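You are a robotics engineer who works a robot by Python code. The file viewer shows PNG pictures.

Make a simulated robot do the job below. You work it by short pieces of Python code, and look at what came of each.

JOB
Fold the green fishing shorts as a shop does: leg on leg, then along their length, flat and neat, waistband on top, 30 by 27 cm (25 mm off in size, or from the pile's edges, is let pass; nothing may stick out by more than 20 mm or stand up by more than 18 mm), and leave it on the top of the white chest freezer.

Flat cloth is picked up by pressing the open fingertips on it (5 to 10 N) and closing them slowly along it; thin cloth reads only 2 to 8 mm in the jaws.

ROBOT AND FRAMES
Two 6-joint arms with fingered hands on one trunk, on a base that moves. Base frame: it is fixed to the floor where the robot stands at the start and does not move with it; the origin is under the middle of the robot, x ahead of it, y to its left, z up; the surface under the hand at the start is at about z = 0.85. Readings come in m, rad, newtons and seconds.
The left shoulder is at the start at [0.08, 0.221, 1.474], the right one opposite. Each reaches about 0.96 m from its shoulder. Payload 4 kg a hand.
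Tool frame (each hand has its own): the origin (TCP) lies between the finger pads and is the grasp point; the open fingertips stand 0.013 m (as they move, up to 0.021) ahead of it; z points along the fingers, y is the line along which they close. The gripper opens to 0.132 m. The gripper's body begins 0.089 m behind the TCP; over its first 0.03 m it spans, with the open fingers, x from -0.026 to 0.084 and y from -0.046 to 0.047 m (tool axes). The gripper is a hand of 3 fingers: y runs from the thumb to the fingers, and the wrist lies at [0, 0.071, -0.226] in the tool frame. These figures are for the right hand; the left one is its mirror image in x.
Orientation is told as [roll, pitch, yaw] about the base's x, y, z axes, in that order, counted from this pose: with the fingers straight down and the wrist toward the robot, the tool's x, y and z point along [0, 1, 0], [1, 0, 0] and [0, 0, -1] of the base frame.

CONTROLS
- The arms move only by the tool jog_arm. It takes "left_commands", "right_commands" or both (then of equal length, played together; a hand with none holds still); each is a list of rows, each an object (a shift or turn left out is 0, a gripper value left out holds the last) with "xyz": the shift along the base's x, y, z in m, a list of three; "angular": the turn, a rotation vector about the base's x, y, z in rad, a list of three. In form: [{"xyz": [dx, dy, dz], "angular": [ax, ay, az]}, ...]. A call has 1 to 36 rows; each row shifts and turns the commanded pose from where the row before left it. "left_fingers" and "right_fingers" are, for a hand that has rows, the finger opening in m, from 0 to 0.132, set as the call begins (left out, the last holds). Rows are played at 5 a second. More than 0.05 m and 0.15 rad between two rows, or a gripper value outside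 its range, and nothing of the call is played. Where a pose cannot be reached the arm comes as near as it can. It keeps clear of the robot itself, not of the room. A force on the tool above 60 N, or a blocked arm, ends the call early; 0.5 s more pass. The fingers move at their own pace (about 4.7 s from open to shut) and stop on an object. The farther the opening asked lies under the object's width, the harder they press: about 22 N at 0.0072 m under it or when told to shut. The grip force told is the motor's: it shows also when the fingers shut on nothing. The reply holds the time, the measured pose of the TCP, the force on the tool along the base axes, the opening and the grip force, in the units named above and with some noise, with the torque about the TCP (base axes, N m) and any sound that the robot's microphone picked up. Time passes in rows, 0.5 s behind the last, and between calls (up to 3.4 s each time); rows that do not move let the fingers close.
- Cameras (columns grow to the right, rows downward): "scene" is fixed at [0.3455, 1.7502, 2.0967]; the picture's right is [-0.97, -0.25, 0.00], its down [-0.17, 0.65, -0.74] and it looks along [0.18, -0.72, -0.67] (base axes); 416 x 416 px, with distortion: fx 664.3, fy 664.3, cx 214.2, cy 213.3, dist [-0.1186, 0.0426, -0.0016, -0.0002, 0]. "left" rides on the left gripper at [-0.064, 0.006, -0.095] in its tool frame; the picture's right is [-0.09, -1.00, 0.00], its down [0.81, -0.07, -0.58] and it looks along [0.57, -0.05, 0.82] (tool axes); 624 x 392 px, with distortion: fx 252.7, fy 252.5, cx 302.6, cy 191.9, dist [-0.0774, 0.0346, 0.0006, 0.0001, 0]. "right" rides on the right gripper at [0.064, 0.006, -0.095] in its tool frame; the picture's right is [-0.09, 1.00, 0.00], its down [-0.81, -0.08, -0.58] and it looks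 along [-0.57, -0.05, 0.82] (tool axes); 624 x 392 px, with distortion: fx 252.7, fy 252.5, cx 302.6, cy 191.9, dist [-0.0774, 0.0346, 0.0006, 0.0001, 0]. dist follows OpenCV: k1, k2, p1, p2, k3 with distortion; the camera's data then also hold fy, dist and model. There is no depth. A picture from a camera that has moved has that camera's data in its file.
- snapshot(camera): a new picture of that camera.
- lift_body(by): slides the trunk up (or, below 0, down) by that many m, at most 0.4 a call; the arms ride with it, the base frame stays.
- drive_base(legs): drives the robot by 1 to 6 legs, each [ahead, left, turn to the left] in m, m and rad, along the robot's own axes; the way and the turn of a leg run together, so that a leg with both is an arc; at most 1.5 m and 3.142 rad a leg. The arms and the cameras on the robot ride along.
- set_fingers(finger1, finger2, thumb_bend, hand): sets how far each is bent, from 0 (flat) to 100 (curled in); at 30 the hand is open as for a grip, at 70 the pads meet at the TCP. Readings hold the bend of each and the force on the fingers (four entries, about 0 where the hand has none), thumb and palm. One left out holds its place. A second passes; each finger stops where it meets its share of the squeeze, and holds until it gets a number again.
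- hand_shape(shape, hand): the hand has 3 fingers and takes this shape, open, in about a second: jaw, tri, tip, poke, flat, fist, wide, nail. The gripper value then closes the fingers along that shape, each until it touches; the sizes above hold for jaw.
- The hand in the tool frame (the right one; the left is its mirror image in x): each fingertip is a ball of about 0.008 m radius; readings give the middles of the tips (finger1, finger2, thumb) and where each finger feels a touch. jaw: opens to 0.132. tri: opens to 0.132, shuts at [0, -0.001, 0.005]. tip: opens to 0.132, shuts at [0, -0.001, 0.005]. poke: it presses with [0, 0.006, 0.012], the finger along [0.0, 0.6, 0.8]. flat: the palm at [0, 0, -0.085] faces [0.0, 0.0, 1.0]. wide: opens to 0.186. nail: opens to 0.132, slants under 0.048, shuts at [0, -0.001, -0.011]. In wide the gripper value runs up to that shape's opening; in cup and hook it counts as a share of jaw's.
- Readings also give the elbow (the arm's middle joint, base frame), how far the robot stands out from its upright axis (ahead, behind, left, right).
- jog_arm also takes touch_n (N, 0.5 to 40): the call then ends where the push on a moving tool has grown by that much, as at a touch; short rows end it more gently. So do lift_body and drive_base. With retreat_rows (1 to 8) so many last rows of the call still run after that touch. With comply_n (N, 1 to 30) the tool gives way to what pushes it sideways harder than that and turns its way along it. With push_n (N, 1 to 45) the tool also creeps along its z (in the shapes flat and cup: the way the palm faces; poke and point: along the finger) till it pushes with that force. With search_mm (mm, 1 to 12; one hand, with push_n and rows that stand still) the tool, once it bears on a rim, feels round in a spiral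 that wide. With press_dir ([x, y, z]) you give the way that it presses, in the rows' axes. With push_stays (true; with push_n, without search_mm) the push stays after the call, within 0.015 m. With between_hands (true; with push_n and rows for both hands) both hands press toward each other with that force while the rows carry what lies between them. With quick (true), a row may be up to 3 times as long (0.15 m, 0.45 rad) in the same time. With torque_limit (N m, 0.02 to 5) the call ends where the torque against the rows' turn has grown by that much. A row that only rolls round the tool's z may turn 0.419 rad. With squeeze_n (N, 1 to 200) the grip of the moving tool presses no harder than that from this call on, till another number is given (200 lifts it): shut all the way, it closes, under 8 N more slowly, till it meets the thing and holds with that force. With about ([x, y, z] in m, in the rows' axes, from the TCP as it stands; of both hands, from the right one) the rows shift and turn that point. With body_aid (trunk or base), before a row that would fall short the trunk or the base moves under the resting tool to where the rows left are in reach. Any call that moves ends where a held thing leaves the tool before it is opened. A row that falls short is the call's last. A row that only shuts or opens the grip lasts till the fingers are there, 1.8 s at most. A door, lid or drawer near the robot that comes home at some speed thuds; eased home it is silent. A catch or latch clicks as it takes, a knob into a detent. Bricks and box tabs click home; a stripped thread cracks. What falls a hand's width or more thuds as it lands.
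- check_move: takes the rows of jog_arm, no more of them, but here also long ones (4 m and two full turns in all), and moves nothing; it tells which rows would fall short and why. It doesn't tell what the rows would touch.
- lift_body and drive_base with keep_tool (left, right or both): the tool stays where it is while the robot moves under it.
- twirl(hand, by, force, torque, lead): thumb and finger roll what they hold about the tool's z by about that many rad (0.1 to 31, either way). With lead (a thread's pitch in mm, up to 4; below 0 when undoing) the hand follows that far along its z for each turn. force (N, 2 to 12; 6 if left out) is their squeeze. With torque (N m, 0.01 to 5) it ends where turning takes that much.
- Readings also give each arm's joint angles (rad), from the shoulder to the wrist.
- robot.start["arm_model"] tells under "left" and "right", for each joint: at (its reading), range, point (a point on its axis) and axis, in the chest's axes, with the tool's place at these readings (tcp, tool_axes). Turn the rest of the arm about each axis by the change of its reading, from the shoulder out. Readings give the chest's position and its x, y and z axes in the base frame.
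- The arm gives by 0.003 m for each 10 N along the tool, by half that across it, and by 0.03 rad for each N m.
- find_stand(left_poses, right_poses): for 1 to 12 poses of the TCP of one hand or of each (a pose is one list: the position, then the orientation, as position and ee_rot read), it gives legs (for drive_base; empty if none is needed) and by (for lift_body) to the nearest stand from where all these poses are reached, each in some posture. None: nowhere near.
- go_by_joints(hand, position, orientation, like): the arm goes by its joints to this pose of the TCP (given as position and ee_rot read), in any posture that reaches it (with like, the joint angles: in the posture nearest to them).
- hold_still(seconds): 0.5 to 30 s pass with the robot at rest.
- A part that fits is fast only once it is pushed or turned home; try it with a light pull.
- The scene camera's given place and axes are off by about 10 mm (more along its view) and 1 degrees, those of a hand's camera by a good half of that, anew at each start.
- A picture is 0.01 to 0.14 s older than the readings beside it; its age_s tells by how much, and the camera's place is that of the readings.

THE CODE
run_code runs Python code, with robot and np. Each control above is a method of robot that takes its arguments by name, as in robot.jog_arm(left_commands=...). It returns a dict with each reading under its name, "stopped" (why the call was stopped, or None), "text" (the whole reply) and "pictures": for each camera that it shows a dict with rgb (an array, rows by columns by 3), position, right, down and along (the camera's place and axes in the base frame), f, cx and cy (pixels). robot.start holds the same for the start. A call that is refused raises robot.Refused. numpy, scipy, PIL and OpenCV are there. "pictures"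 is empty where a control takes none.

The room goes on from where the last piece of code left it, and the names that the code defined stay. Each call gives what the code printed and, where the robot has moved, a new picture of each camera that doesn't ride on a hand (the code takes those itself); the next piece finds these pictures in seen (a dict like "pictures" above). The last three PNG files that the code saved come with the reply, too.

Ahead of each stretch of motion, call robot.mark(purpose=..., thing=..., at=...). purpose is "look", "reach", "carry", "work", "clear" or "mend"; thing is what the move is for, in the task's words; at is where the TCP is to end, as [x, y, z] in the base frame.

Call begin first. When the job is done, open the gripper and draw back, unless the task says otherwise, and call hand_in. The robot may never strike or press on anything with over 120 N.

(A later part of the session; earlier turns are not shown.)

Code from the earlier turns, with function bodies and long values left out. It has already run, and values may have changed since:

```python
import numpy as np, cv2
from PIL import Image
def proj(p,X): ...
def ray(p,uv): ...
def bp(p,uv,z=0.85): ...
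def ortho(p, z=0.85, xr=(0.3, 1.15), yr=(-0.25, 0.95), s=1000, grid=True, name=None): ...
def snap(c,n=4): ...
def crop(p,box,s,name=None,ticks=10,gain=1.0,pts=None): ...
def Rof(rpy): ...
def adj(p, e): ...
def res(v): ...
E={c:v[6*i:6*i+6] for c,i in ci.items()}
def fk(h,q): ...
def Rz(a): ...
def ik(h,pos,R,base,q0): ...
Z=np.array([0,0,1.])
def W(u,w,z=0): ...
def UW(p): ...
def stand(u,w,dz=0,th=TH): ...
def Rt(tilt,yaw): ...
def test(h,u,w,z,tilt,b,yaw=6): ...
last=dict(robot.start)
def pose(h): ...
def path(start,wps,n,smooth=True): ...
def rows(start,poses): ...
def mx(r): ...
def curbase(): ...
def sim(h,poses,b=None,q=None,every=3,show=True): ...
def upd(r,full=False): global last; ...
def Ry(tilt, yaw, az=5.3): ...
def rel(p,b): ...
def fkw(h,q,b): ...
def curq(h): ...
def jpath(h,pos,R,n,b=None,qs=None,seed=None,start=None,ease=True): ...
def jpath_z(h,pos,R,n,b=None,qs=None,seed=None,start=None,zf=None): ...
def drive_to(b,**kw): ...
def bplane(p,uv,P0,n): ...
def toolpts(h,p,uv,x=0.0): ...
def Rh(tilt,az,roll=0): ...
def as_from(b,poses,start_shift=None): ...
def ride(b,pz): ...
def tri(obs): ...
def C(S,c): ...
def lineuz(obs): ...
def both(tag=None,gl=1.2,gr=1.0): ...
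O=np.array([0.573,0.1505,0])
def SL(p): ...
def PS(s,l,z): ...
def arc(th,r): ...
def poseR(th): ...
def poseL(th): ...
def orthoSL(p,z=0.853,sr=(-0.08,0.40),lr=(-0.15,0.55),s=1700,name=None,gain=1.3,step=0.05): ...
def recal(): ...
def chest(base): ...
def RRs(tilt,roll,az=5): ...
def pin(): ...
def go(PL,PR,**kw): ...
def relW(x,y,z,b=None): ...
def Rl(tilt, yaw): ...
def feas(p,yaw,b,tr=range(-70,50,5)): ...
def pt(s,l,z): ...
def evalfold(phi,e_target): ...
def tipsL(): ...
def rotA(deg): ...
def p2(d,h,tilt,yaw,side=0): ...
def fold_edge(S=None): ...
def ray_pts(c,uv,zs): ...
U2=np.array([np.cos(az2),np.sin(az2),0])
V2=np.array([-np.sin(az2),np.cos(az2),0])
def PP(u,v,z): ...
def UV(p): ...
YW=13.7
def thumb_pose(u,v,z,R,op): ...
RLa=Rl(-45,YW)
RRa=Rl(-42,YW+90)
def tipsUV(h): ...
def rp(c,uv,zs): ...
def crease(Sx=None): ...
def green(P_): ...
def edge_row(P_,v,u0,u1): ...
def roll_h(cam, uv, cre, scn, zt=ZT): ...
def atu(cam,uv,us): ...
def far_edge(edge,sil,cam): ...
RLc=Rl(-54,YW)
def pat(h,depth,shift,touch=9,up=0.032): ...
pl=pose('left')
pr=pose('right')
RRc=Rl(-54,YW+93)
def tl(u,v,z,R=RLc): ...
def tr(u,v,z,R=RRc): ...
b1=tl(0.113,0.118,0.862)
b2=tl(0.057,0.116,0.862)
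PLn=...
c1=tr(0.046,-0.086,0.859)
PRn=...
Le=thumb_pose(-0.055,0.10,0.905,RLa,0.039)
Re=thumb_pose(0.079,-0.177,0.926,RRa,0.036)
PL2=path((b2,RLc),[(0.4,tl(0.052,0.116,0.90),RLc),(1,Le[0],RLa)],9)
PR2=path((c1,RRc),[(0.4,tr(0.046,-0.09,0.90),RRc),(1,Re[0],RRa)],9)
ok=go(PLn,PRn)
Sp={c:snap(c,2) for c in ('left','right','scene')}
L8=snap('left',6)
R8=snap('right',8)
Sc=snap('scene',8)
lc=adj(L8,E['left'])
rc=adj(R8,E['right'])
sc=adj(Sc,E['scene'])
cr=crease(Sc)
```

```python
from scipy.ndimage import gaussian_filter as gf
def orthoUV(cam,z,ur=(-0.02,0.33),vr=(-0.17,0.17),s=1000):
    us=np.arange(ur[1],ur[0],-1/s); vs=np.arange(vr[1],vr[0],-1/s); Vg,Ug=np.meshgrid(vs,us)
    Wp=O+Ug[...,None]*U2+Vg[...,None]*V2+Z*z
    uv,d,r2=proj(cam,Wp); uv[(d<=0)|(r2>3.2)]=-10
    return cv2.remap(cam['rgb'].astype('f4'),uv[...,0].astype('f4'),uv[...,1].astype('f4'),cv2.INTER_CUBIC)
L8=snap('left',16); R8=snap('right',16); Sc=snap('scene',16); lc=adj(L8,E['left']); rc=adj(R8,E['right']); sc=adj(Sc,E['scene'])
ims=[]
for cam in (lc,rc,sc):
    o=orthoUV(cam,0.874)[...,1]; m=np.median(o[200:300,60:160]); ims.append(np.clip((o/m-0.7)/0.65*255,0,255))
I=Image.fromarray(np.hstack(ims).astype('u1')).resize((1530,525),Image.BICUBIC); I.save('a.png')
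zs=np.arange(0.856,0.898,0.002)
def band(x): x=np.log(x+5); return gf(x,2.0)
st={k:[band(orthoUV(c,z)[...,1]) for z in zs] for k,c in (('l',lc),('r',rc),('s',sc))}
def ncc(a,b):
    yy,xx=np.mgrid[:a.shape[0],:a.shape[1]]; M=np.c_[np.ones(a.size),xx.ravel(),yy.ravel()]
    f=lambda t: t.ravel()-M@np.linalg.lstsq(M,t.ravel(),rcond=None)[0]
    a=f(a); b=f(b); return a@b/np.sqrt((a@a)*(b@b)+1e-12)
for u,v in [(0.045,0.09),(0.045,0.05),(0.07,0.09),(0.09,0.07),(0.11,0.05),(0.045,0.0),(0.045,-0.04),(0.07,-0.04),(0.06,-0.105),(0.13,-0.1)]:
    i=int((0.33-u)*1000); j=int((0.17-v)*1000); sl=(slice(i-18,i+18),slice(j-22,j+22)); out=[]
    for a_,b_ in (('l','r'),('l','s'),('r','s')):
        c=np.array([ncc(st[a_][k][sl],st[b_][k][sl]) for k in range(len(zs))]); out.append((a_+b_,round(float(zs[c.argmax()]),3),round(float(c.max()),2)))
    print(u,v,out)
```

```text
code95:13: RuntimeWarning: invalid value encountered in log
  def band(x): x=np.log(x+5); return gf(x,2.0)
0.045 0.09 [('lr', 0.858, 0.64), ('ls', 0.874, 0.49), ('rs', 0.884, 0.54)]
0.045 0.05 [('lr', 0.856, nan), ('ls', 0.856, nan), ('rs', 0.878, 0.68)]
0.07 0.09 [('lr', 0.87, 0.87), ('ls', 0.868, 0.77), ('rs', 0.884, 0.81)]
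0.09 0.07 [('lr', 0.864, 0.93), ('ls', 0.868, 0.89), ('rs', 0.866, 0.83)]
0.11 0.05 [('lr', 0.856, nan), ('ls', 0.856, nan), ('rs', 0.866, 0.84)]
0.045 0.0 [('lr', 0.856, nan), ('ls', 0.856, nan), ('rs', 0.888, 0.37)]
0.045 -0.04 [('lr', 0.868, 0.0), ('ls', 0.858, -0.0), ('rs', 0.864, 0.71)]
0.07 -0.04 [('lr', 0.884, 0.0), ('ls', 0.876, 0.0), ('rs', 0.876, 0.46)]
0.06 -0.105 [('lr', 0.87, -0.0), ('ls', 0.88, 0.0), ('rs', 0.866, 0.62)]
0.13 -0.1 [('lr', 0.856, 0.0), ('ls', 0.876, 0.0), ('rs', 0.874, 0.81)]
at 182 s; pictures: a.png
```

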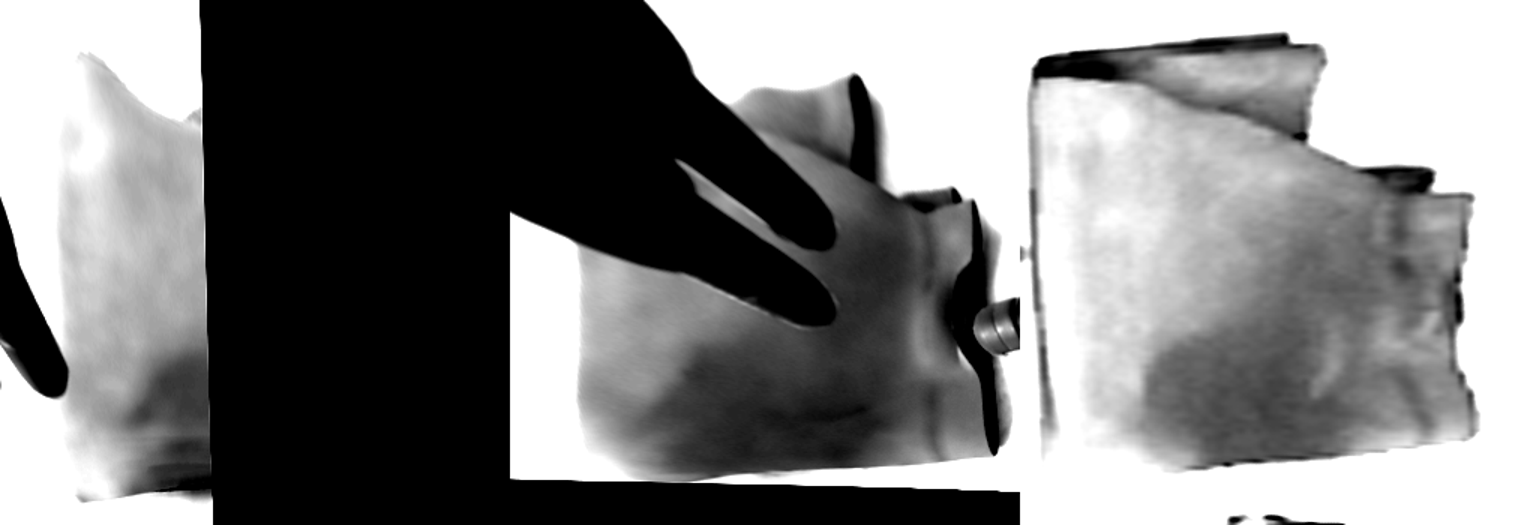

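```python
pl=pose('left'); pr=pose('right')
RRd=Rl(-54,YW+95)
def trd(u,v,z): return thumb_pose(u,v,z,RRd,0.036)[0]
d1=trd(0.036,-0.020,0.8615); d2=trd(0.030,0.035,0.8615); d3=trd(0.025,0.086,0.862)
def hop(a,b,R,n,h=0.031): return path((a,R),[(0.33,a+(b-a)*0.08+Z*h,R),(0.62,a+(b-a)*0.93+Z*h,R),(1,b,R)],n)
PRn=path(pr,[(0.62,d1+Z*0.038-V2*0.004,RRd),(1,d1,RRd)],12)+[(d1,RRd)]*2+hop(d1,d2,RRd,9)+[(d2,RRd)]*2+hop(d2,d3,RRd,9)+[(d3,RRd)]*2
e1=tl(0.268,0.121,0.862)
Lfin=PP(0.02,0.30,1.03)
PLn=path(pl,[(0.2,thumb_pose(0.03,0.14,0.925,RLa,0.039)[0],RLa),(0.55,tl(0.22,0.13,0.92),RLc),(0.72,e1+Z*0.034,RLc),(1,e1,RLc)],17)+[(e1,RLc)]*3+path((e1,RLc),[(0.25,e1+Z*0.042+V2*0.004,RLc),(0.55,PP(0.20,0.20,0.985),RLc),(1,Lfin,RLc)],16)
print(len(PLn),len(PRn))
sim('left',PLn,every=8); sim('right',PRn,every=8)
robot.mark(purpose='work',thing='folds of the green fishing shorts, pressed flat',at=[float(x) for x in d3])
ok=go(PLn,PRn)
print(tipsUV('left'),tipsUV('right'))
if ok and not last['stopped']:
    pr=pose('right'); Re=thumb_pose(0.085,-0.185,0.945,RRa,0.036)
    robot.mark(purpose='clear',thing='green fishing shorts',at=[float(x) for x in Re[0]])
    go(None,path(pr,[(0.25,pr[0]+Z*0.042-V2*0.006,RRd),(1,Re[0],RRa)],13))
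L8=snap('left',6); R8=snap('right',8); Sc=snap('scene',8); lc=adj(L8,E['left']); rc=adj(R8,E['right']); sc=adj(Sc,E['scene'])
cr=crease(Sc); print(cr)
crop(L8,(0,0,624,392),2,'a.png',gain=1.3,ticks=20); crop(R8,(0,0,624,392),2,'b.png',gain=1.3,ticks=20); crop(Sc,(160,115,280,205),10,'c.png',gain=1.3)
```

```text
36 36
left 0 [0.064 0.141 0.934] q [-0.34 -0.27  2.12 -0.04 -1.77  0.36] err 0.000 marg 0.24 elb [-0.37  0.25  1.09] wr [-0.05  0.14  1.14]
left 8 [0.303 0.162 0.945] q [-0.15  0.26  1.51 -0.04 -1.54  0.17] err 0.000 marg 0.47 elb [-0.18  0.21  1.11] wr [0.16 0.16 1.14]
left 16 [0.359 0.153 0.887] q [-0.15  0.43  1.08 -0.04 -1.27  0.18] err 0.000 marg 0.73 elb [-0.12  0.2   1.13] wr [0.22 0.15 1.08]
left 24 [0.353 0.164 0.941] q [-0.13  0.39  1.3  -0.04 -1.45  0.15] err 0.000 marg 0.56 elb [-0.13  0.21  1.13] wr [0.21 0.16 1.13]
left 32 [0.178 0.287 1.016] q [ 0.16 -0.03  2.08  0.03 -1.8  -0.12] err 0.000 marg 0.20 elb [-0.28  0.23  1.08] wr [0.04 0.28 1.21]
left 35 [0.094 0.325 1.03 ] q [ 0.35 -0.21  2.3   0.08 -1.85 -0.29] err 0.000 marg 0.15 elb [-0.34  0.21  1.08] wr [-0.05  0.32  1.22]
right 0 [ 0.153 -0.102  0.943] q [-0.01  0.24  1.6   0.07 -1.84 -1.58] err 0.000 marg 0.17 elb [-0.18 -0.21  1.1 ] wr [ 0.16 -0.21  1.16]
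right 8 [0.116 0.016 0.914] q [-0.2   0.18  1.53  0.24 -1.68 -1.45] err 0.000 marg 0.33 elb [-0.21 -0.19  1.1 ] wr [ 0.13 -0.12  1.1 ]
right 16 [0.115 0.023 0.916] q [-0.22  0.18  1.53  0.24 -1.68 -1.44] err 0.000 marg 0.33 elb [-0.2  -0.19  1.1 ] wr [ 0.13 -0.12  1.11]
right 24 [0.109 0.073 0.885] q [-0.33  0.2   1.41  0.24 -1.56 -1.35] err 0.000 marg 0.45 elb [-0.2  -0.18  1.1 ] wr [ 0.12 -0.07  1.08]
right 32 [0.102 0.124 0.899] q [-0.43  0.24  1.41  0.23 -1.56 -1.24] err 0.000 marg 0.44 elb [-0.19 -0.16  1.1 ] wr [ 0.12 -0.02  1.09]
right 35 [0.102 0.124 0.886] q [-0.43  0.24  1.36  0.23 -1.52 -1.25] err 0.000 marg 0.48 elb [-0.19 -0.16  1.1 ] wr [ 0.12 -0.02  1.08]
[(np.float64(0.035011270103144615), np.float64(0.02639993826546052)), (np.float64(0.03221979209179261), np.float64(0.029832259718119803))]
stopped: None t 189.4 base [0.1183, 0.0321, 0.215] chest [0.1196, 0.034, 1.4597]
left p [0.5212, 0.4477, 1.0293] uw [0.0936 0.3264 1.0293] rpy [-0.005, -0.939, 0.241] F [-0.1, -0.8, -0.6] w 0.039 gf 0.0 q [0.349, -0.204, 0.0, 2.29, 0.082, -1.855, -0.295]
right p [0.5741, 0.2526, 0.8869] uw [0.1037 0.1245 0.8869] rpy [-0.007, -0.937, 1.902] F [-2.0, 0.1, 5.4] w 0.0339 gf 0.1 q [-0.435, 0.243, 0.0, 1.361, 0.225, -1.522, -1.248]
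[[0.0402 0.2885 1.0496]
 [0.0417 0.3132 1.048 ]
 [0.0062 0.3009 1.0026]] [[0.0112 0.1166 0.9035]
 [0.035  0.1185 0.9042]
 [0.0258 0.0884 0.8655]]
[(np.float64(0.04520964214076663), np.float64(0.02326475863229711))]
stopped: None t 192.7 base [0.1183, 0.0321, 0.215] chest [0.1205, 0.0334, 1.4597]
left p [0.5217, 0.4472, 1.0295] uw [0.094  0.3258 1.0295] rpy [-0.002, -0.939, 0.241] F [0.0, -0.9, -0.5] w 0.039 gf 0.0 q [0.349, -0.204, 0.0, 2.292, 0.082, -1.857, -0.293]
right p [0.6944, 0.0069, 0.9643] uw [ 0.1689 -0.1412  0.9643] rpy [0.009, -0.742, 1.806] F [-2.3, 1.1, -0.2] w 0.0354 gf 0.1 q [0.058, 0.288, 0.0, 1.593, 0.045, -1.89, -1.641]
[[0.267, 0.146], [0.23, 0.142], [0.187, 0.142], [0.129, 0.139], [0.072, 0.134], [0.037, 0.134]]
at 193 s; pictures: scene, a.png, b.png, c.png
```

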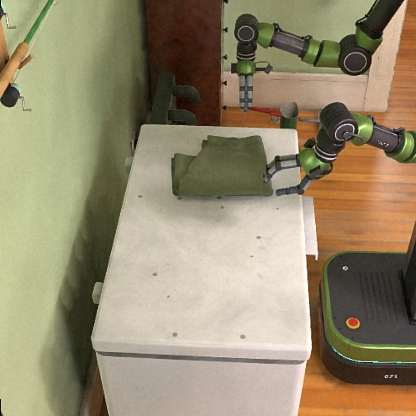

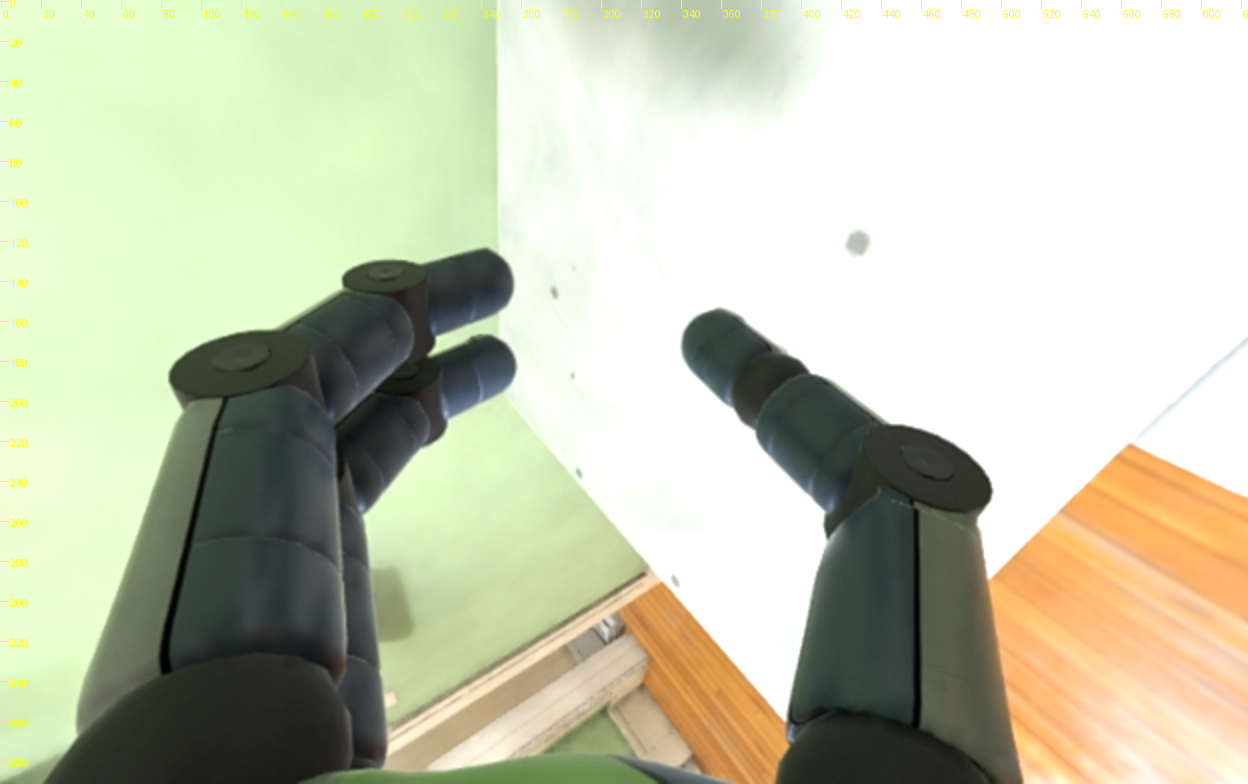

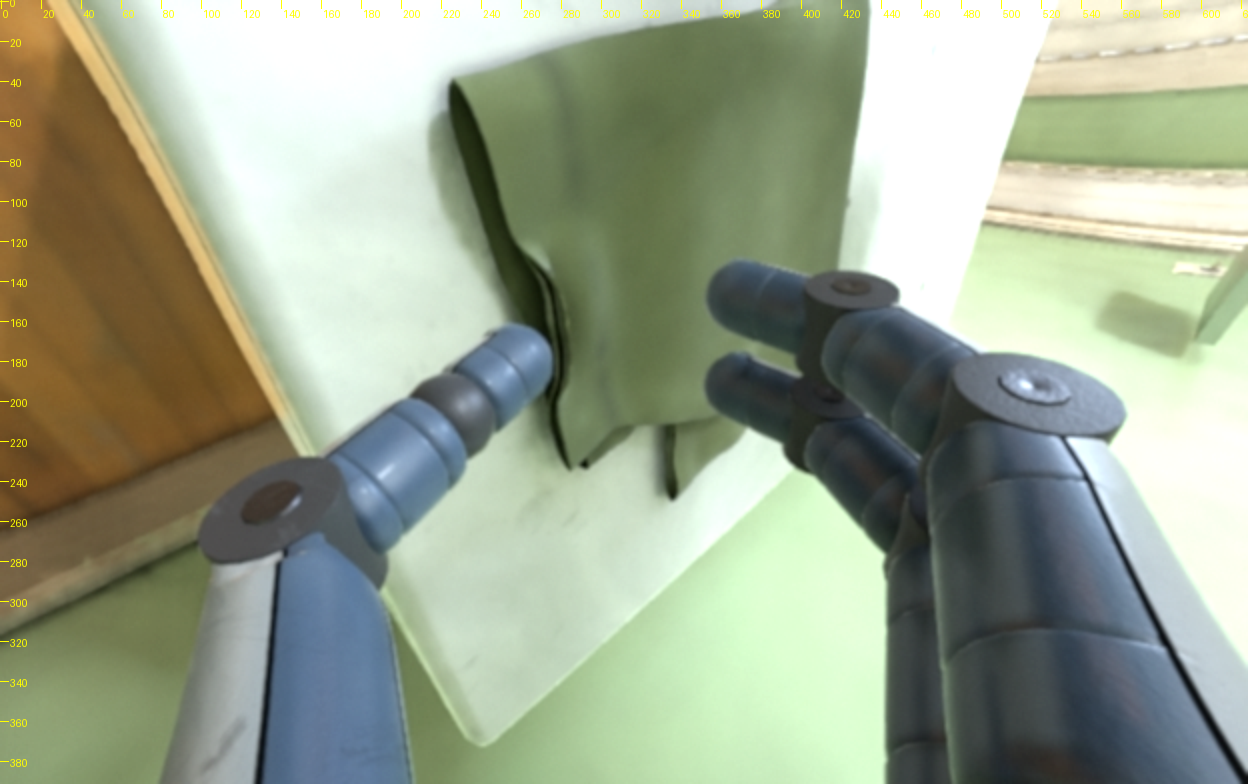

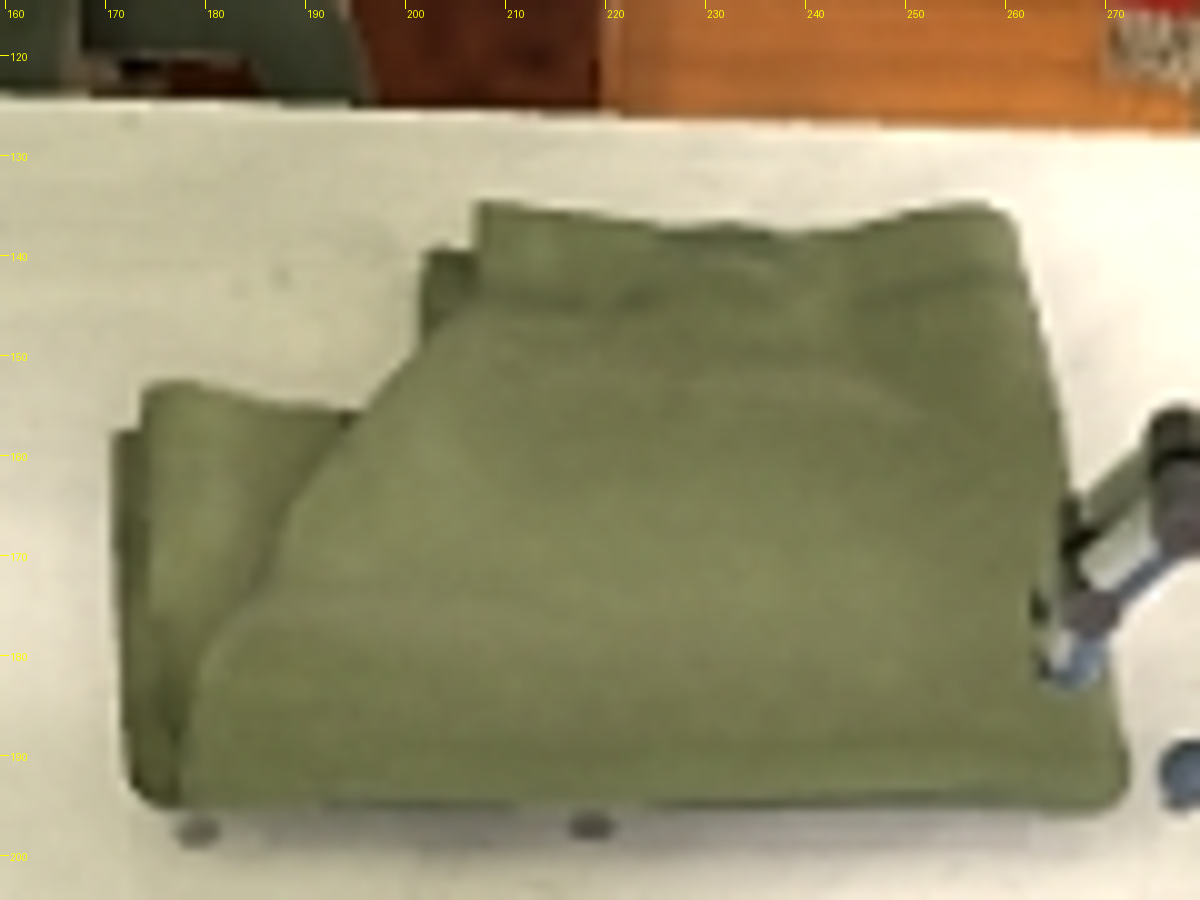

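```python
R8=snap('right',12); Sc=snap('scene',12); rc=adj(R8,E['right']); sc=adj(Sc,E['scene']); cr=crease(Sc)
for v in (5,30,60,85,115,130):
    u=edge_row(R8,v,405,450); print('roll',v,round(u,1),[float(x) for x in roll_h(rc,(u,v),cr,sc)])
pts=[]
for a_,b_ in [((285,235),(207.2,134.6)),((292,234),(202.3,139.5)),((336,249),(175,152.7))]:
    X,e=tri([(rc,[a_]),(sc,[b_])]); print(UV(X).round(3),e); pts.append(UV(X)[:2])
for uv,z in [((227,39),0.862),((224,50),0.856),((236,95),0.852),((250,140),0.852),((262,165),0.852),((270,27),0.864),((330,12),0.866)]:
    q=UV(bp(rc,[uv],z))[0]; print('R',uv,q.round(3)); pts.append(q[:2])
for uv,z in [((170.7,157.5),0.852),((171.2,175),0.852),((172.3,191),0.854),((175,195),0.853),((272.4,190),0.862),((270.5,195),0.856),((266,195.7),0.855),((261,138),0.864)]:
    q=UV(bp(sc,[uv],z))[0]; print('S',uv,q.round(3)); pts.append(q[:2])
pts+= [np.array(c) for c in cr]
pts=np.array(pts,'f4'); print(cv2.minAreaRect(pts*1000)); print(np.ptp(pts,axis=0))
print('on lid',UW(np.array([PP(a,b,0.85) for a,b in pts]))[:,:2].min(0).round(3),UW(np.array([PP(a,b,0.85) for a,b in pts]))[:,:2].max(0).round(3))
crop(R8,(210,0,450,260),4,'a.png',gain=1.3,ticks=10)
I=Image.fromarray(np.hstack([robot.start['pictures']['scene']['rgb'],Sc['rgb']])).resize((1664,832),Image.BICUBIC); I.save('b.png')
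```

```text
roll 5 434.7 [0.019, 0.026, 0.133]
roll 30 433.1 [0.044, 0.0285, 0.134]
roll 60 429.1 [0.078, 0.0285, 0.135]
roll 85 425.1 [0.11, 0.027, 0.138]
roll 115 420.9 [0.153, 0.026, 0.14]
roll 130 418.9 [0.177, 0.026, 0.141]
[ 0.203 -0.134  0.873] [0.0008, 0.0008]
[ 0.218 -0.12   0.864] [0.0008, 0.0008]
[ 0.299 -0.049  0.863] [0.0005, 0.0005]
R (227, 39) [ 0.026 -0.143  0.862]
R (224, 50) [ 0.033 -0.144  0.856]
R (236, 95) [ 0.064 -0.141  0.852]
R (250, 140) [ 0.102 -0.138  0.852]
R (262, 165) [ 0.129 -0.131  0.852]
R (270, 27) [ 0.023 -0.109  0.864]
R (330, 12) [ 0.017 -0.049  0.866]
S (170.7, 157.5) [ 0.313 -0.039  0.852]
S (171.2, 175) [0.305 0.048 0.852]
S (172.3, 191) [0.296 0.124 0.854]
S (175, 195) [0.287 0.141 0.853]
S (272.4, 190) [0.007 0.119 0.862]
S (270.5, 195) [0.013 0.135 0.856]
S (266, 195.7) [0.026 0.137 0.855]
S (261, 138) [ 0.032 -0.136  0.864]
((161.99717712402344, 4.3790740966796875), (295.4781188964844, 281.2884216308594), 3.5180935859680176)
[0.3057 0.29  ]
on lid [ 0.085 -0.118] [0.394 0.177]
at 193 s; pictures: a.png, b.png
```

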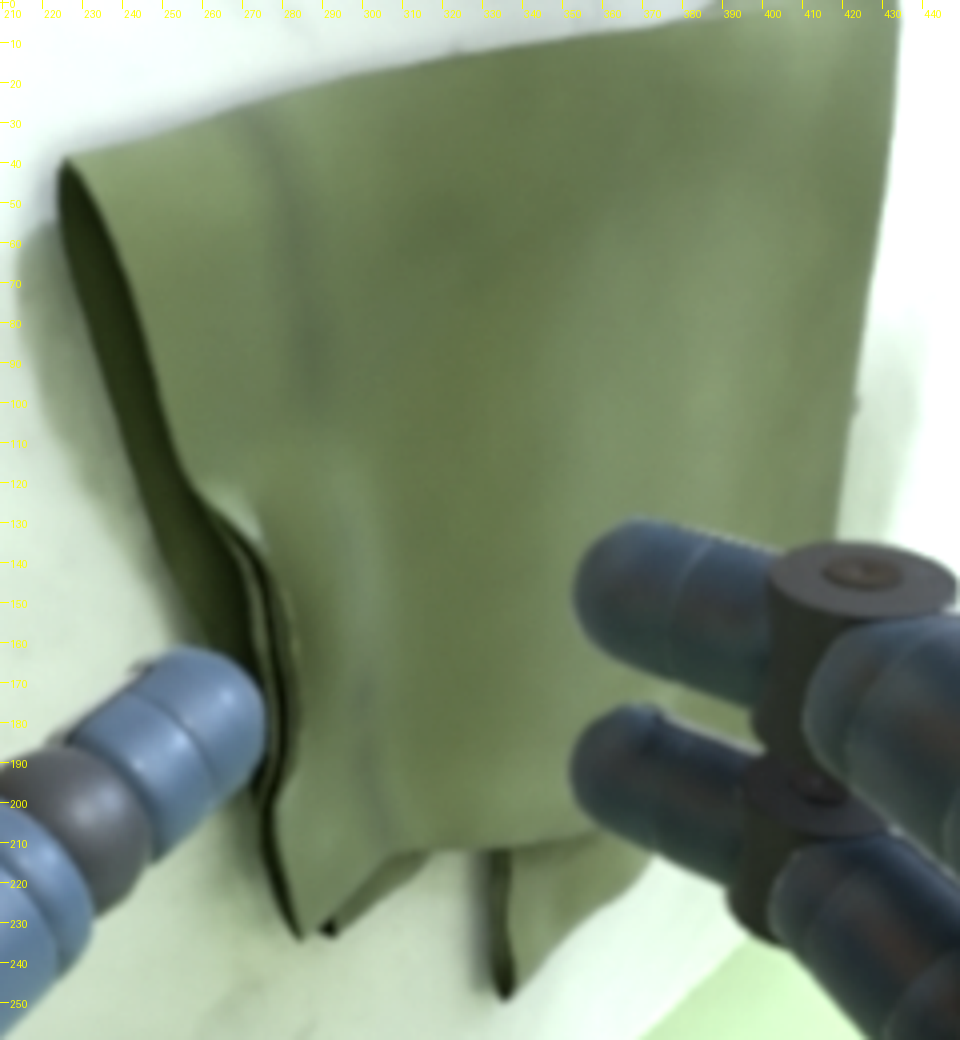

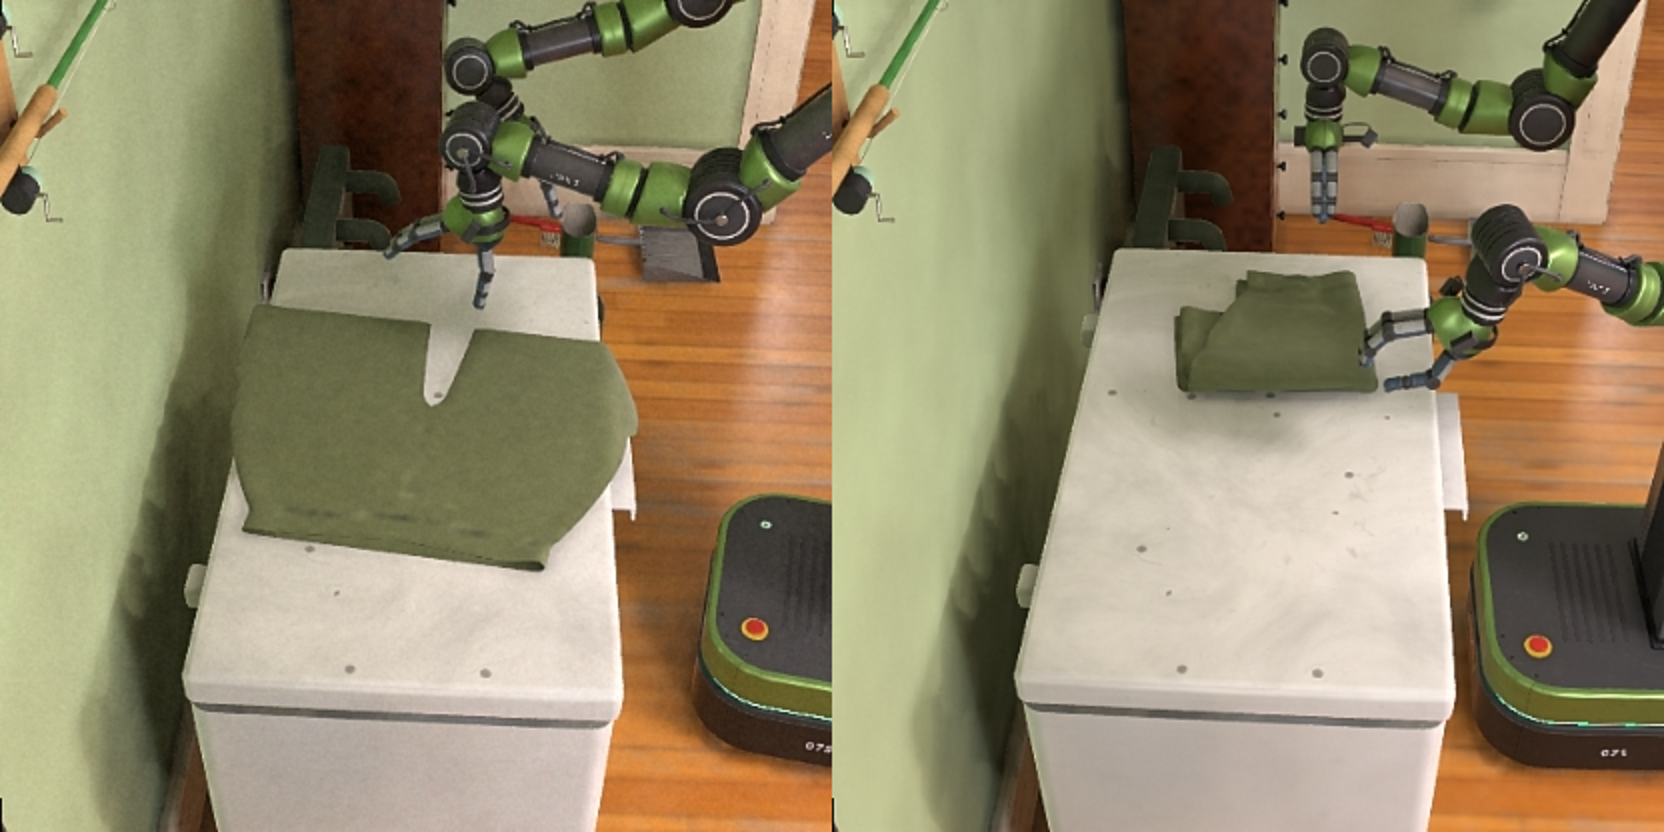

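```python
pl=pose('left'); pr=pose('right')
Rf=PP(0.0,-0.25,1.04); Lf=PP(-0.02,0.31,1.05)
robot.mark(purpose='clear',thing='green fishing shorts',at=[float(x) for x in Rf])
n=10
PRn=path(pr,[(1,Rf,Rl(-55,YW+65))],n); PLn=path(pl,[(1,Lf,Rl(-57,YW))],n)
sim('left',PLn,every=9); sim('right',PRn,every=9)
go(PLn,PRn,left_fingers=0.09,right_fingers=0.09)
Sc2=snap('scene',10); print(crease(Sc2),cr)
crop(Sc2,(160,115,280,205),10,'c.png',gain=1.3)
```

```text
left 0 [0.09  0.327 1.032] q [ 0.36 -0.22  2.31  0.08 -1.86 -0.3 ] err 0.000 marg 0.15 elb [-0.35  0.21  1.08] wr [-0.05  0.32  1.22]
left 9 [0.053 0.334 1.05 ] q [ 0.45 -0.32  2.42  0.13 -1.83 -0.38] err 0.000 marg 0.14 elb [-0.38  0.19  1.09] wr [-0.1   0.33  1.23]
right 0 [ 0.161 -0.15   0.972] q [ 0.09  0.26  1.65  0.07 -1.91 -1.62] err 0.000 marg 0.09 elb [-0.17 -0.22  1.11] wr [ 0.16 -0.25  1.18]
right 6 [ 0.112 -0.2    1.017] q [ 0.29  0.09  1.95  0.22 -2.01 -1.48] err 0.006 marg 0.00 elb [-0.24 -0.23  1.09] wr [ 0.07 -0.33  1.21]
right 7 [ 0.103 -0.208  1.025] q [ 0.33  0.06  1.99  0.25 -2.01 -1.46] err 0.010 marg 0.00 elb [-0.25 -0.23  1.09] wr [ 0.06 -0.34  1.21]
right 8 [ 0.095 -0.217  1.032] q [ 0.37  0.03  2.03  0.28 -2.01 -1.44] err 0.014 marg 0.00 elb [-0.26 -0.23  1.09] wr [ 0.04 -0.35  1.21]
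right 9 [ 0.087 -0.225  1.04 ] q [ 0.41  0.    2.06  0.31 -2.01 -1.42] err 0.017 marg 0.00 elb [-0.27 -0.23  1.08] wr [ 0.02 -0.35  1.21]
[(np.float64(0.004633341590538728), np.float64(0.0055849728110303086)), (np.float64(0.013948515232090527), np.float64(0.04895787771422525))]
right hand would fall short: row 7, 8, 9 (row 7: joint 5 at its end (1 is at the shoulder); short by 0.008 m and 0.017 rad; the last pose is in reach with the trunk moved by 0.05 m; with body_aid the robot looks for a place from which the rows are in reach)
left fingertips at the last pose, as now bent (base frame): [[0.501, 0.44, 1.071], [0.497, 0.464, 1.07], [0.468, 0.444, 1.022]]
right fingertips at the last pose, as now bent (base frame): [[0.624, -0.072, 1.058], [0.648, -0.076, 1.058], [0.63, -0.104, 1.017]]
[[0.267, 0.146], [0.23, 0.142], [0.187, 0.142], [0.129, 0.139], [0.072, 0.134], [0.037, 0.134]] [[0.267, 0.146], [0.23, 0.142], [0.187, 0.142], [0.129, 0.139], [0.072, 0.134], [0.037, 0.133]]
at 193 s; pictures: scene, c.png
```

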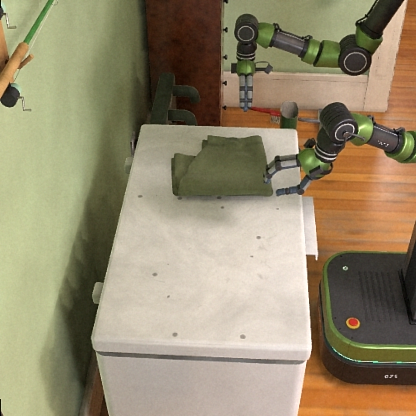

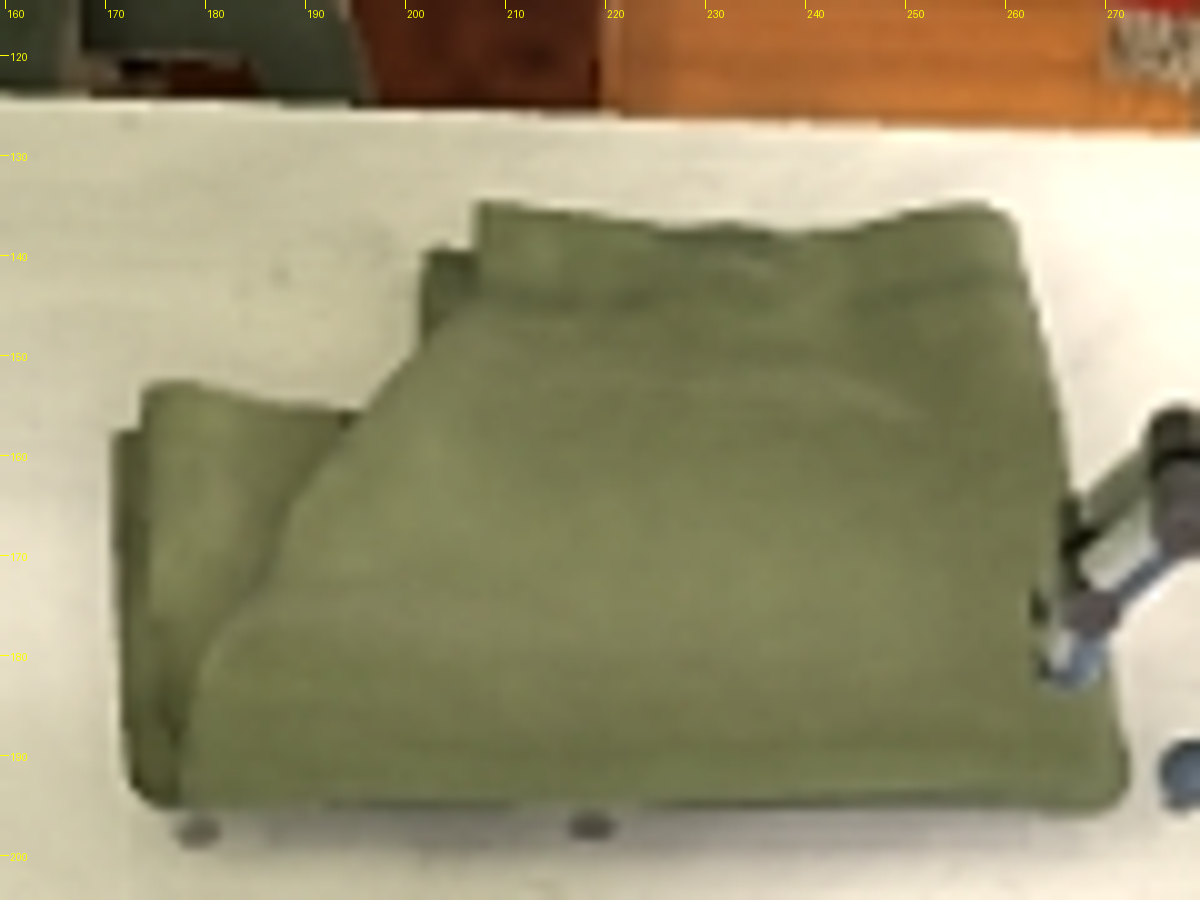

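```python
PRn=path(pr,[(1,Rf,Rl(-66,YW+45))],n)
sim('right',PRn,every=3)
go(PLn,PRn,left_fingers=0.09,right_fingers=0.09)
Sc2=snap('scene',10); print(crease(Sc2),cr)
crop(Sc2,(160,115,280,205),10,'c.png',gain=1.3)
```

```text
right 0 [ 0.161 -0.15   0.972] q [ 0.1   0.24  1.67  0.09 -1.9  -1.59] err 0.000 marg 0.10 elb [-0.18 -0.23  1.1 ] wr [ 0.15 -0.26  1.18]
right 3 [ 0.136 -0.175  0.995] q [ 0.22  0.11  1.87  0.22 -1.92 -1.42] err 0.000 marg 0.09 elb [-0.23 -0.23  1.09] wr [ 0.09 -0.3   1.19]
right 6 [ 0.112 -0.2    1.017] q [ 0.34 -0.02  2.03  0.34 -1.9  -1.27] err 0.000 marg 0.11 elb [-0.28 -0.22  1.08] wr [ 0.03 -0.33  1.19]
right 9 [ 0.087 -0.225  1.04 ] q [ 0.48 -0.15  2.17  0.45 -1.85 -1.12] err 0.000 marg 0.15 elb [-0.32 -0.2   1.08] wr [-0.04 -0.35  1.2 ]
[(np.float64(0.004633341590538728), np.float64(0.0055849728110303086)), (np.float64(0.013948515232090527), np.float64(0.08841214642232532))]
stopped: None t 195.1 base [0.1183, 0.0321, 0.215] chest [0.1185, 0.033, 1.4597]
left p [0.4791, 0.4467, 1.0502] uw [0.0523 0.3344 1.0502] rpy [-0.002, -0.995, 0.239] F [-0.2, -0.9, -0.3] w 0.09 gf 0.0 q [0.456, -0.314, 0.0, 2.417, 0.129, -1.831, -0.384]
right p [0.6321, -0.0919, 1.0404] uw [ 0.087  -0.2244  1.0404] rpy [-0.014, -1.148, 1.035] F [-2.4, 2.0, -2.1] w 0.0894 gf 0.0 q [0.469, -0.152, 0.0, 2.173, 0.445, -1.847, -1.117]
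[[0.267, 0.146], [0.23, 0.143], [0.186, 0.142], [0.129, 0.139], [0.072, 0.134], [0.037, 0.134]] [[0.267, 0.146], [0.23, 0.142], [0.187, 0.142], [0.129, 0.139], [0.072, 0.134], [0.037, 0.133]]
at 195 s; pictures: scene, c.png
```

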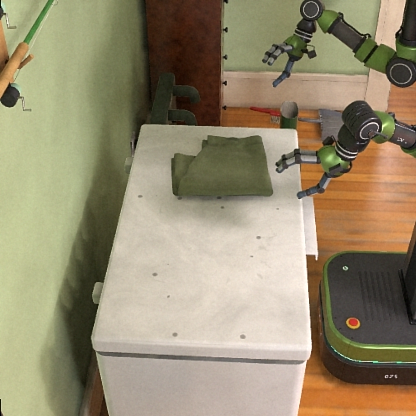

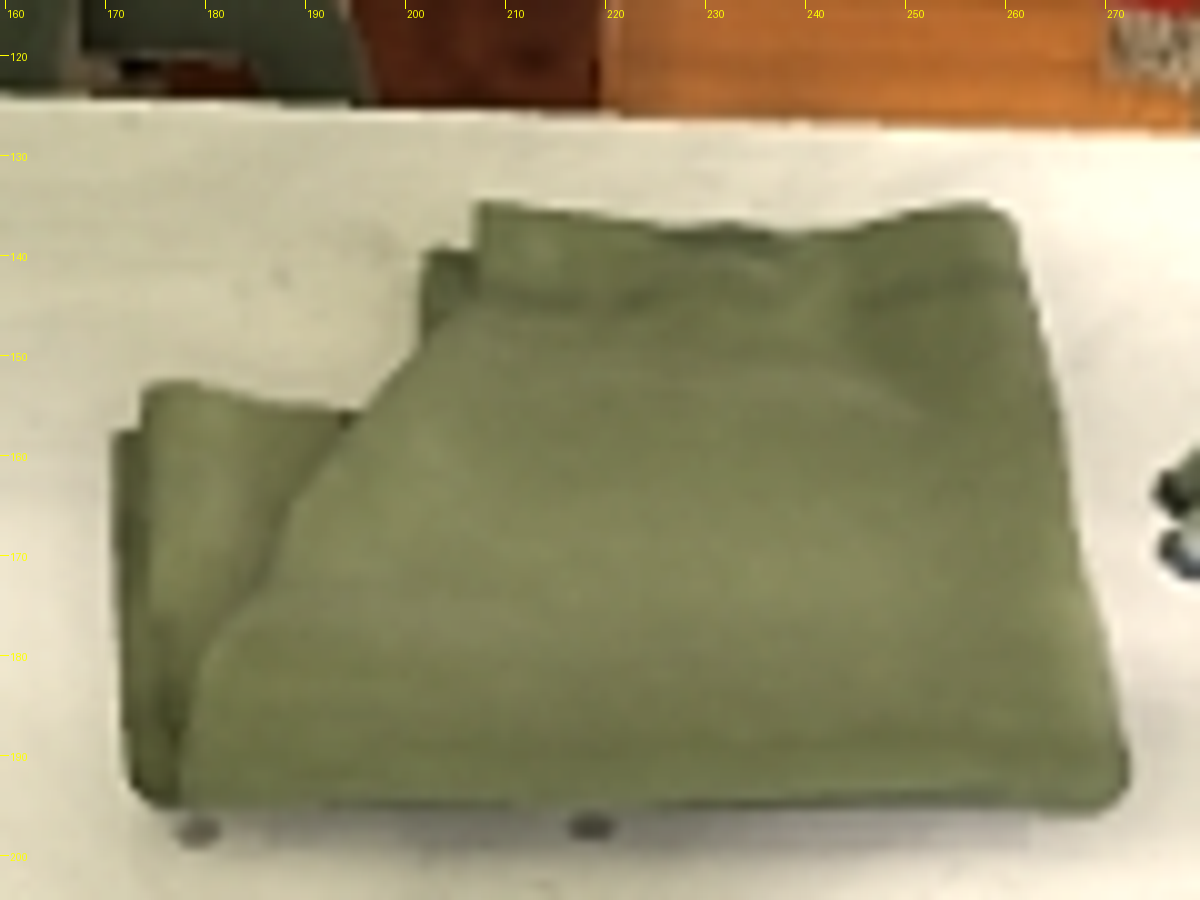

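Request:
hand_in()

```text
Handed in.
```

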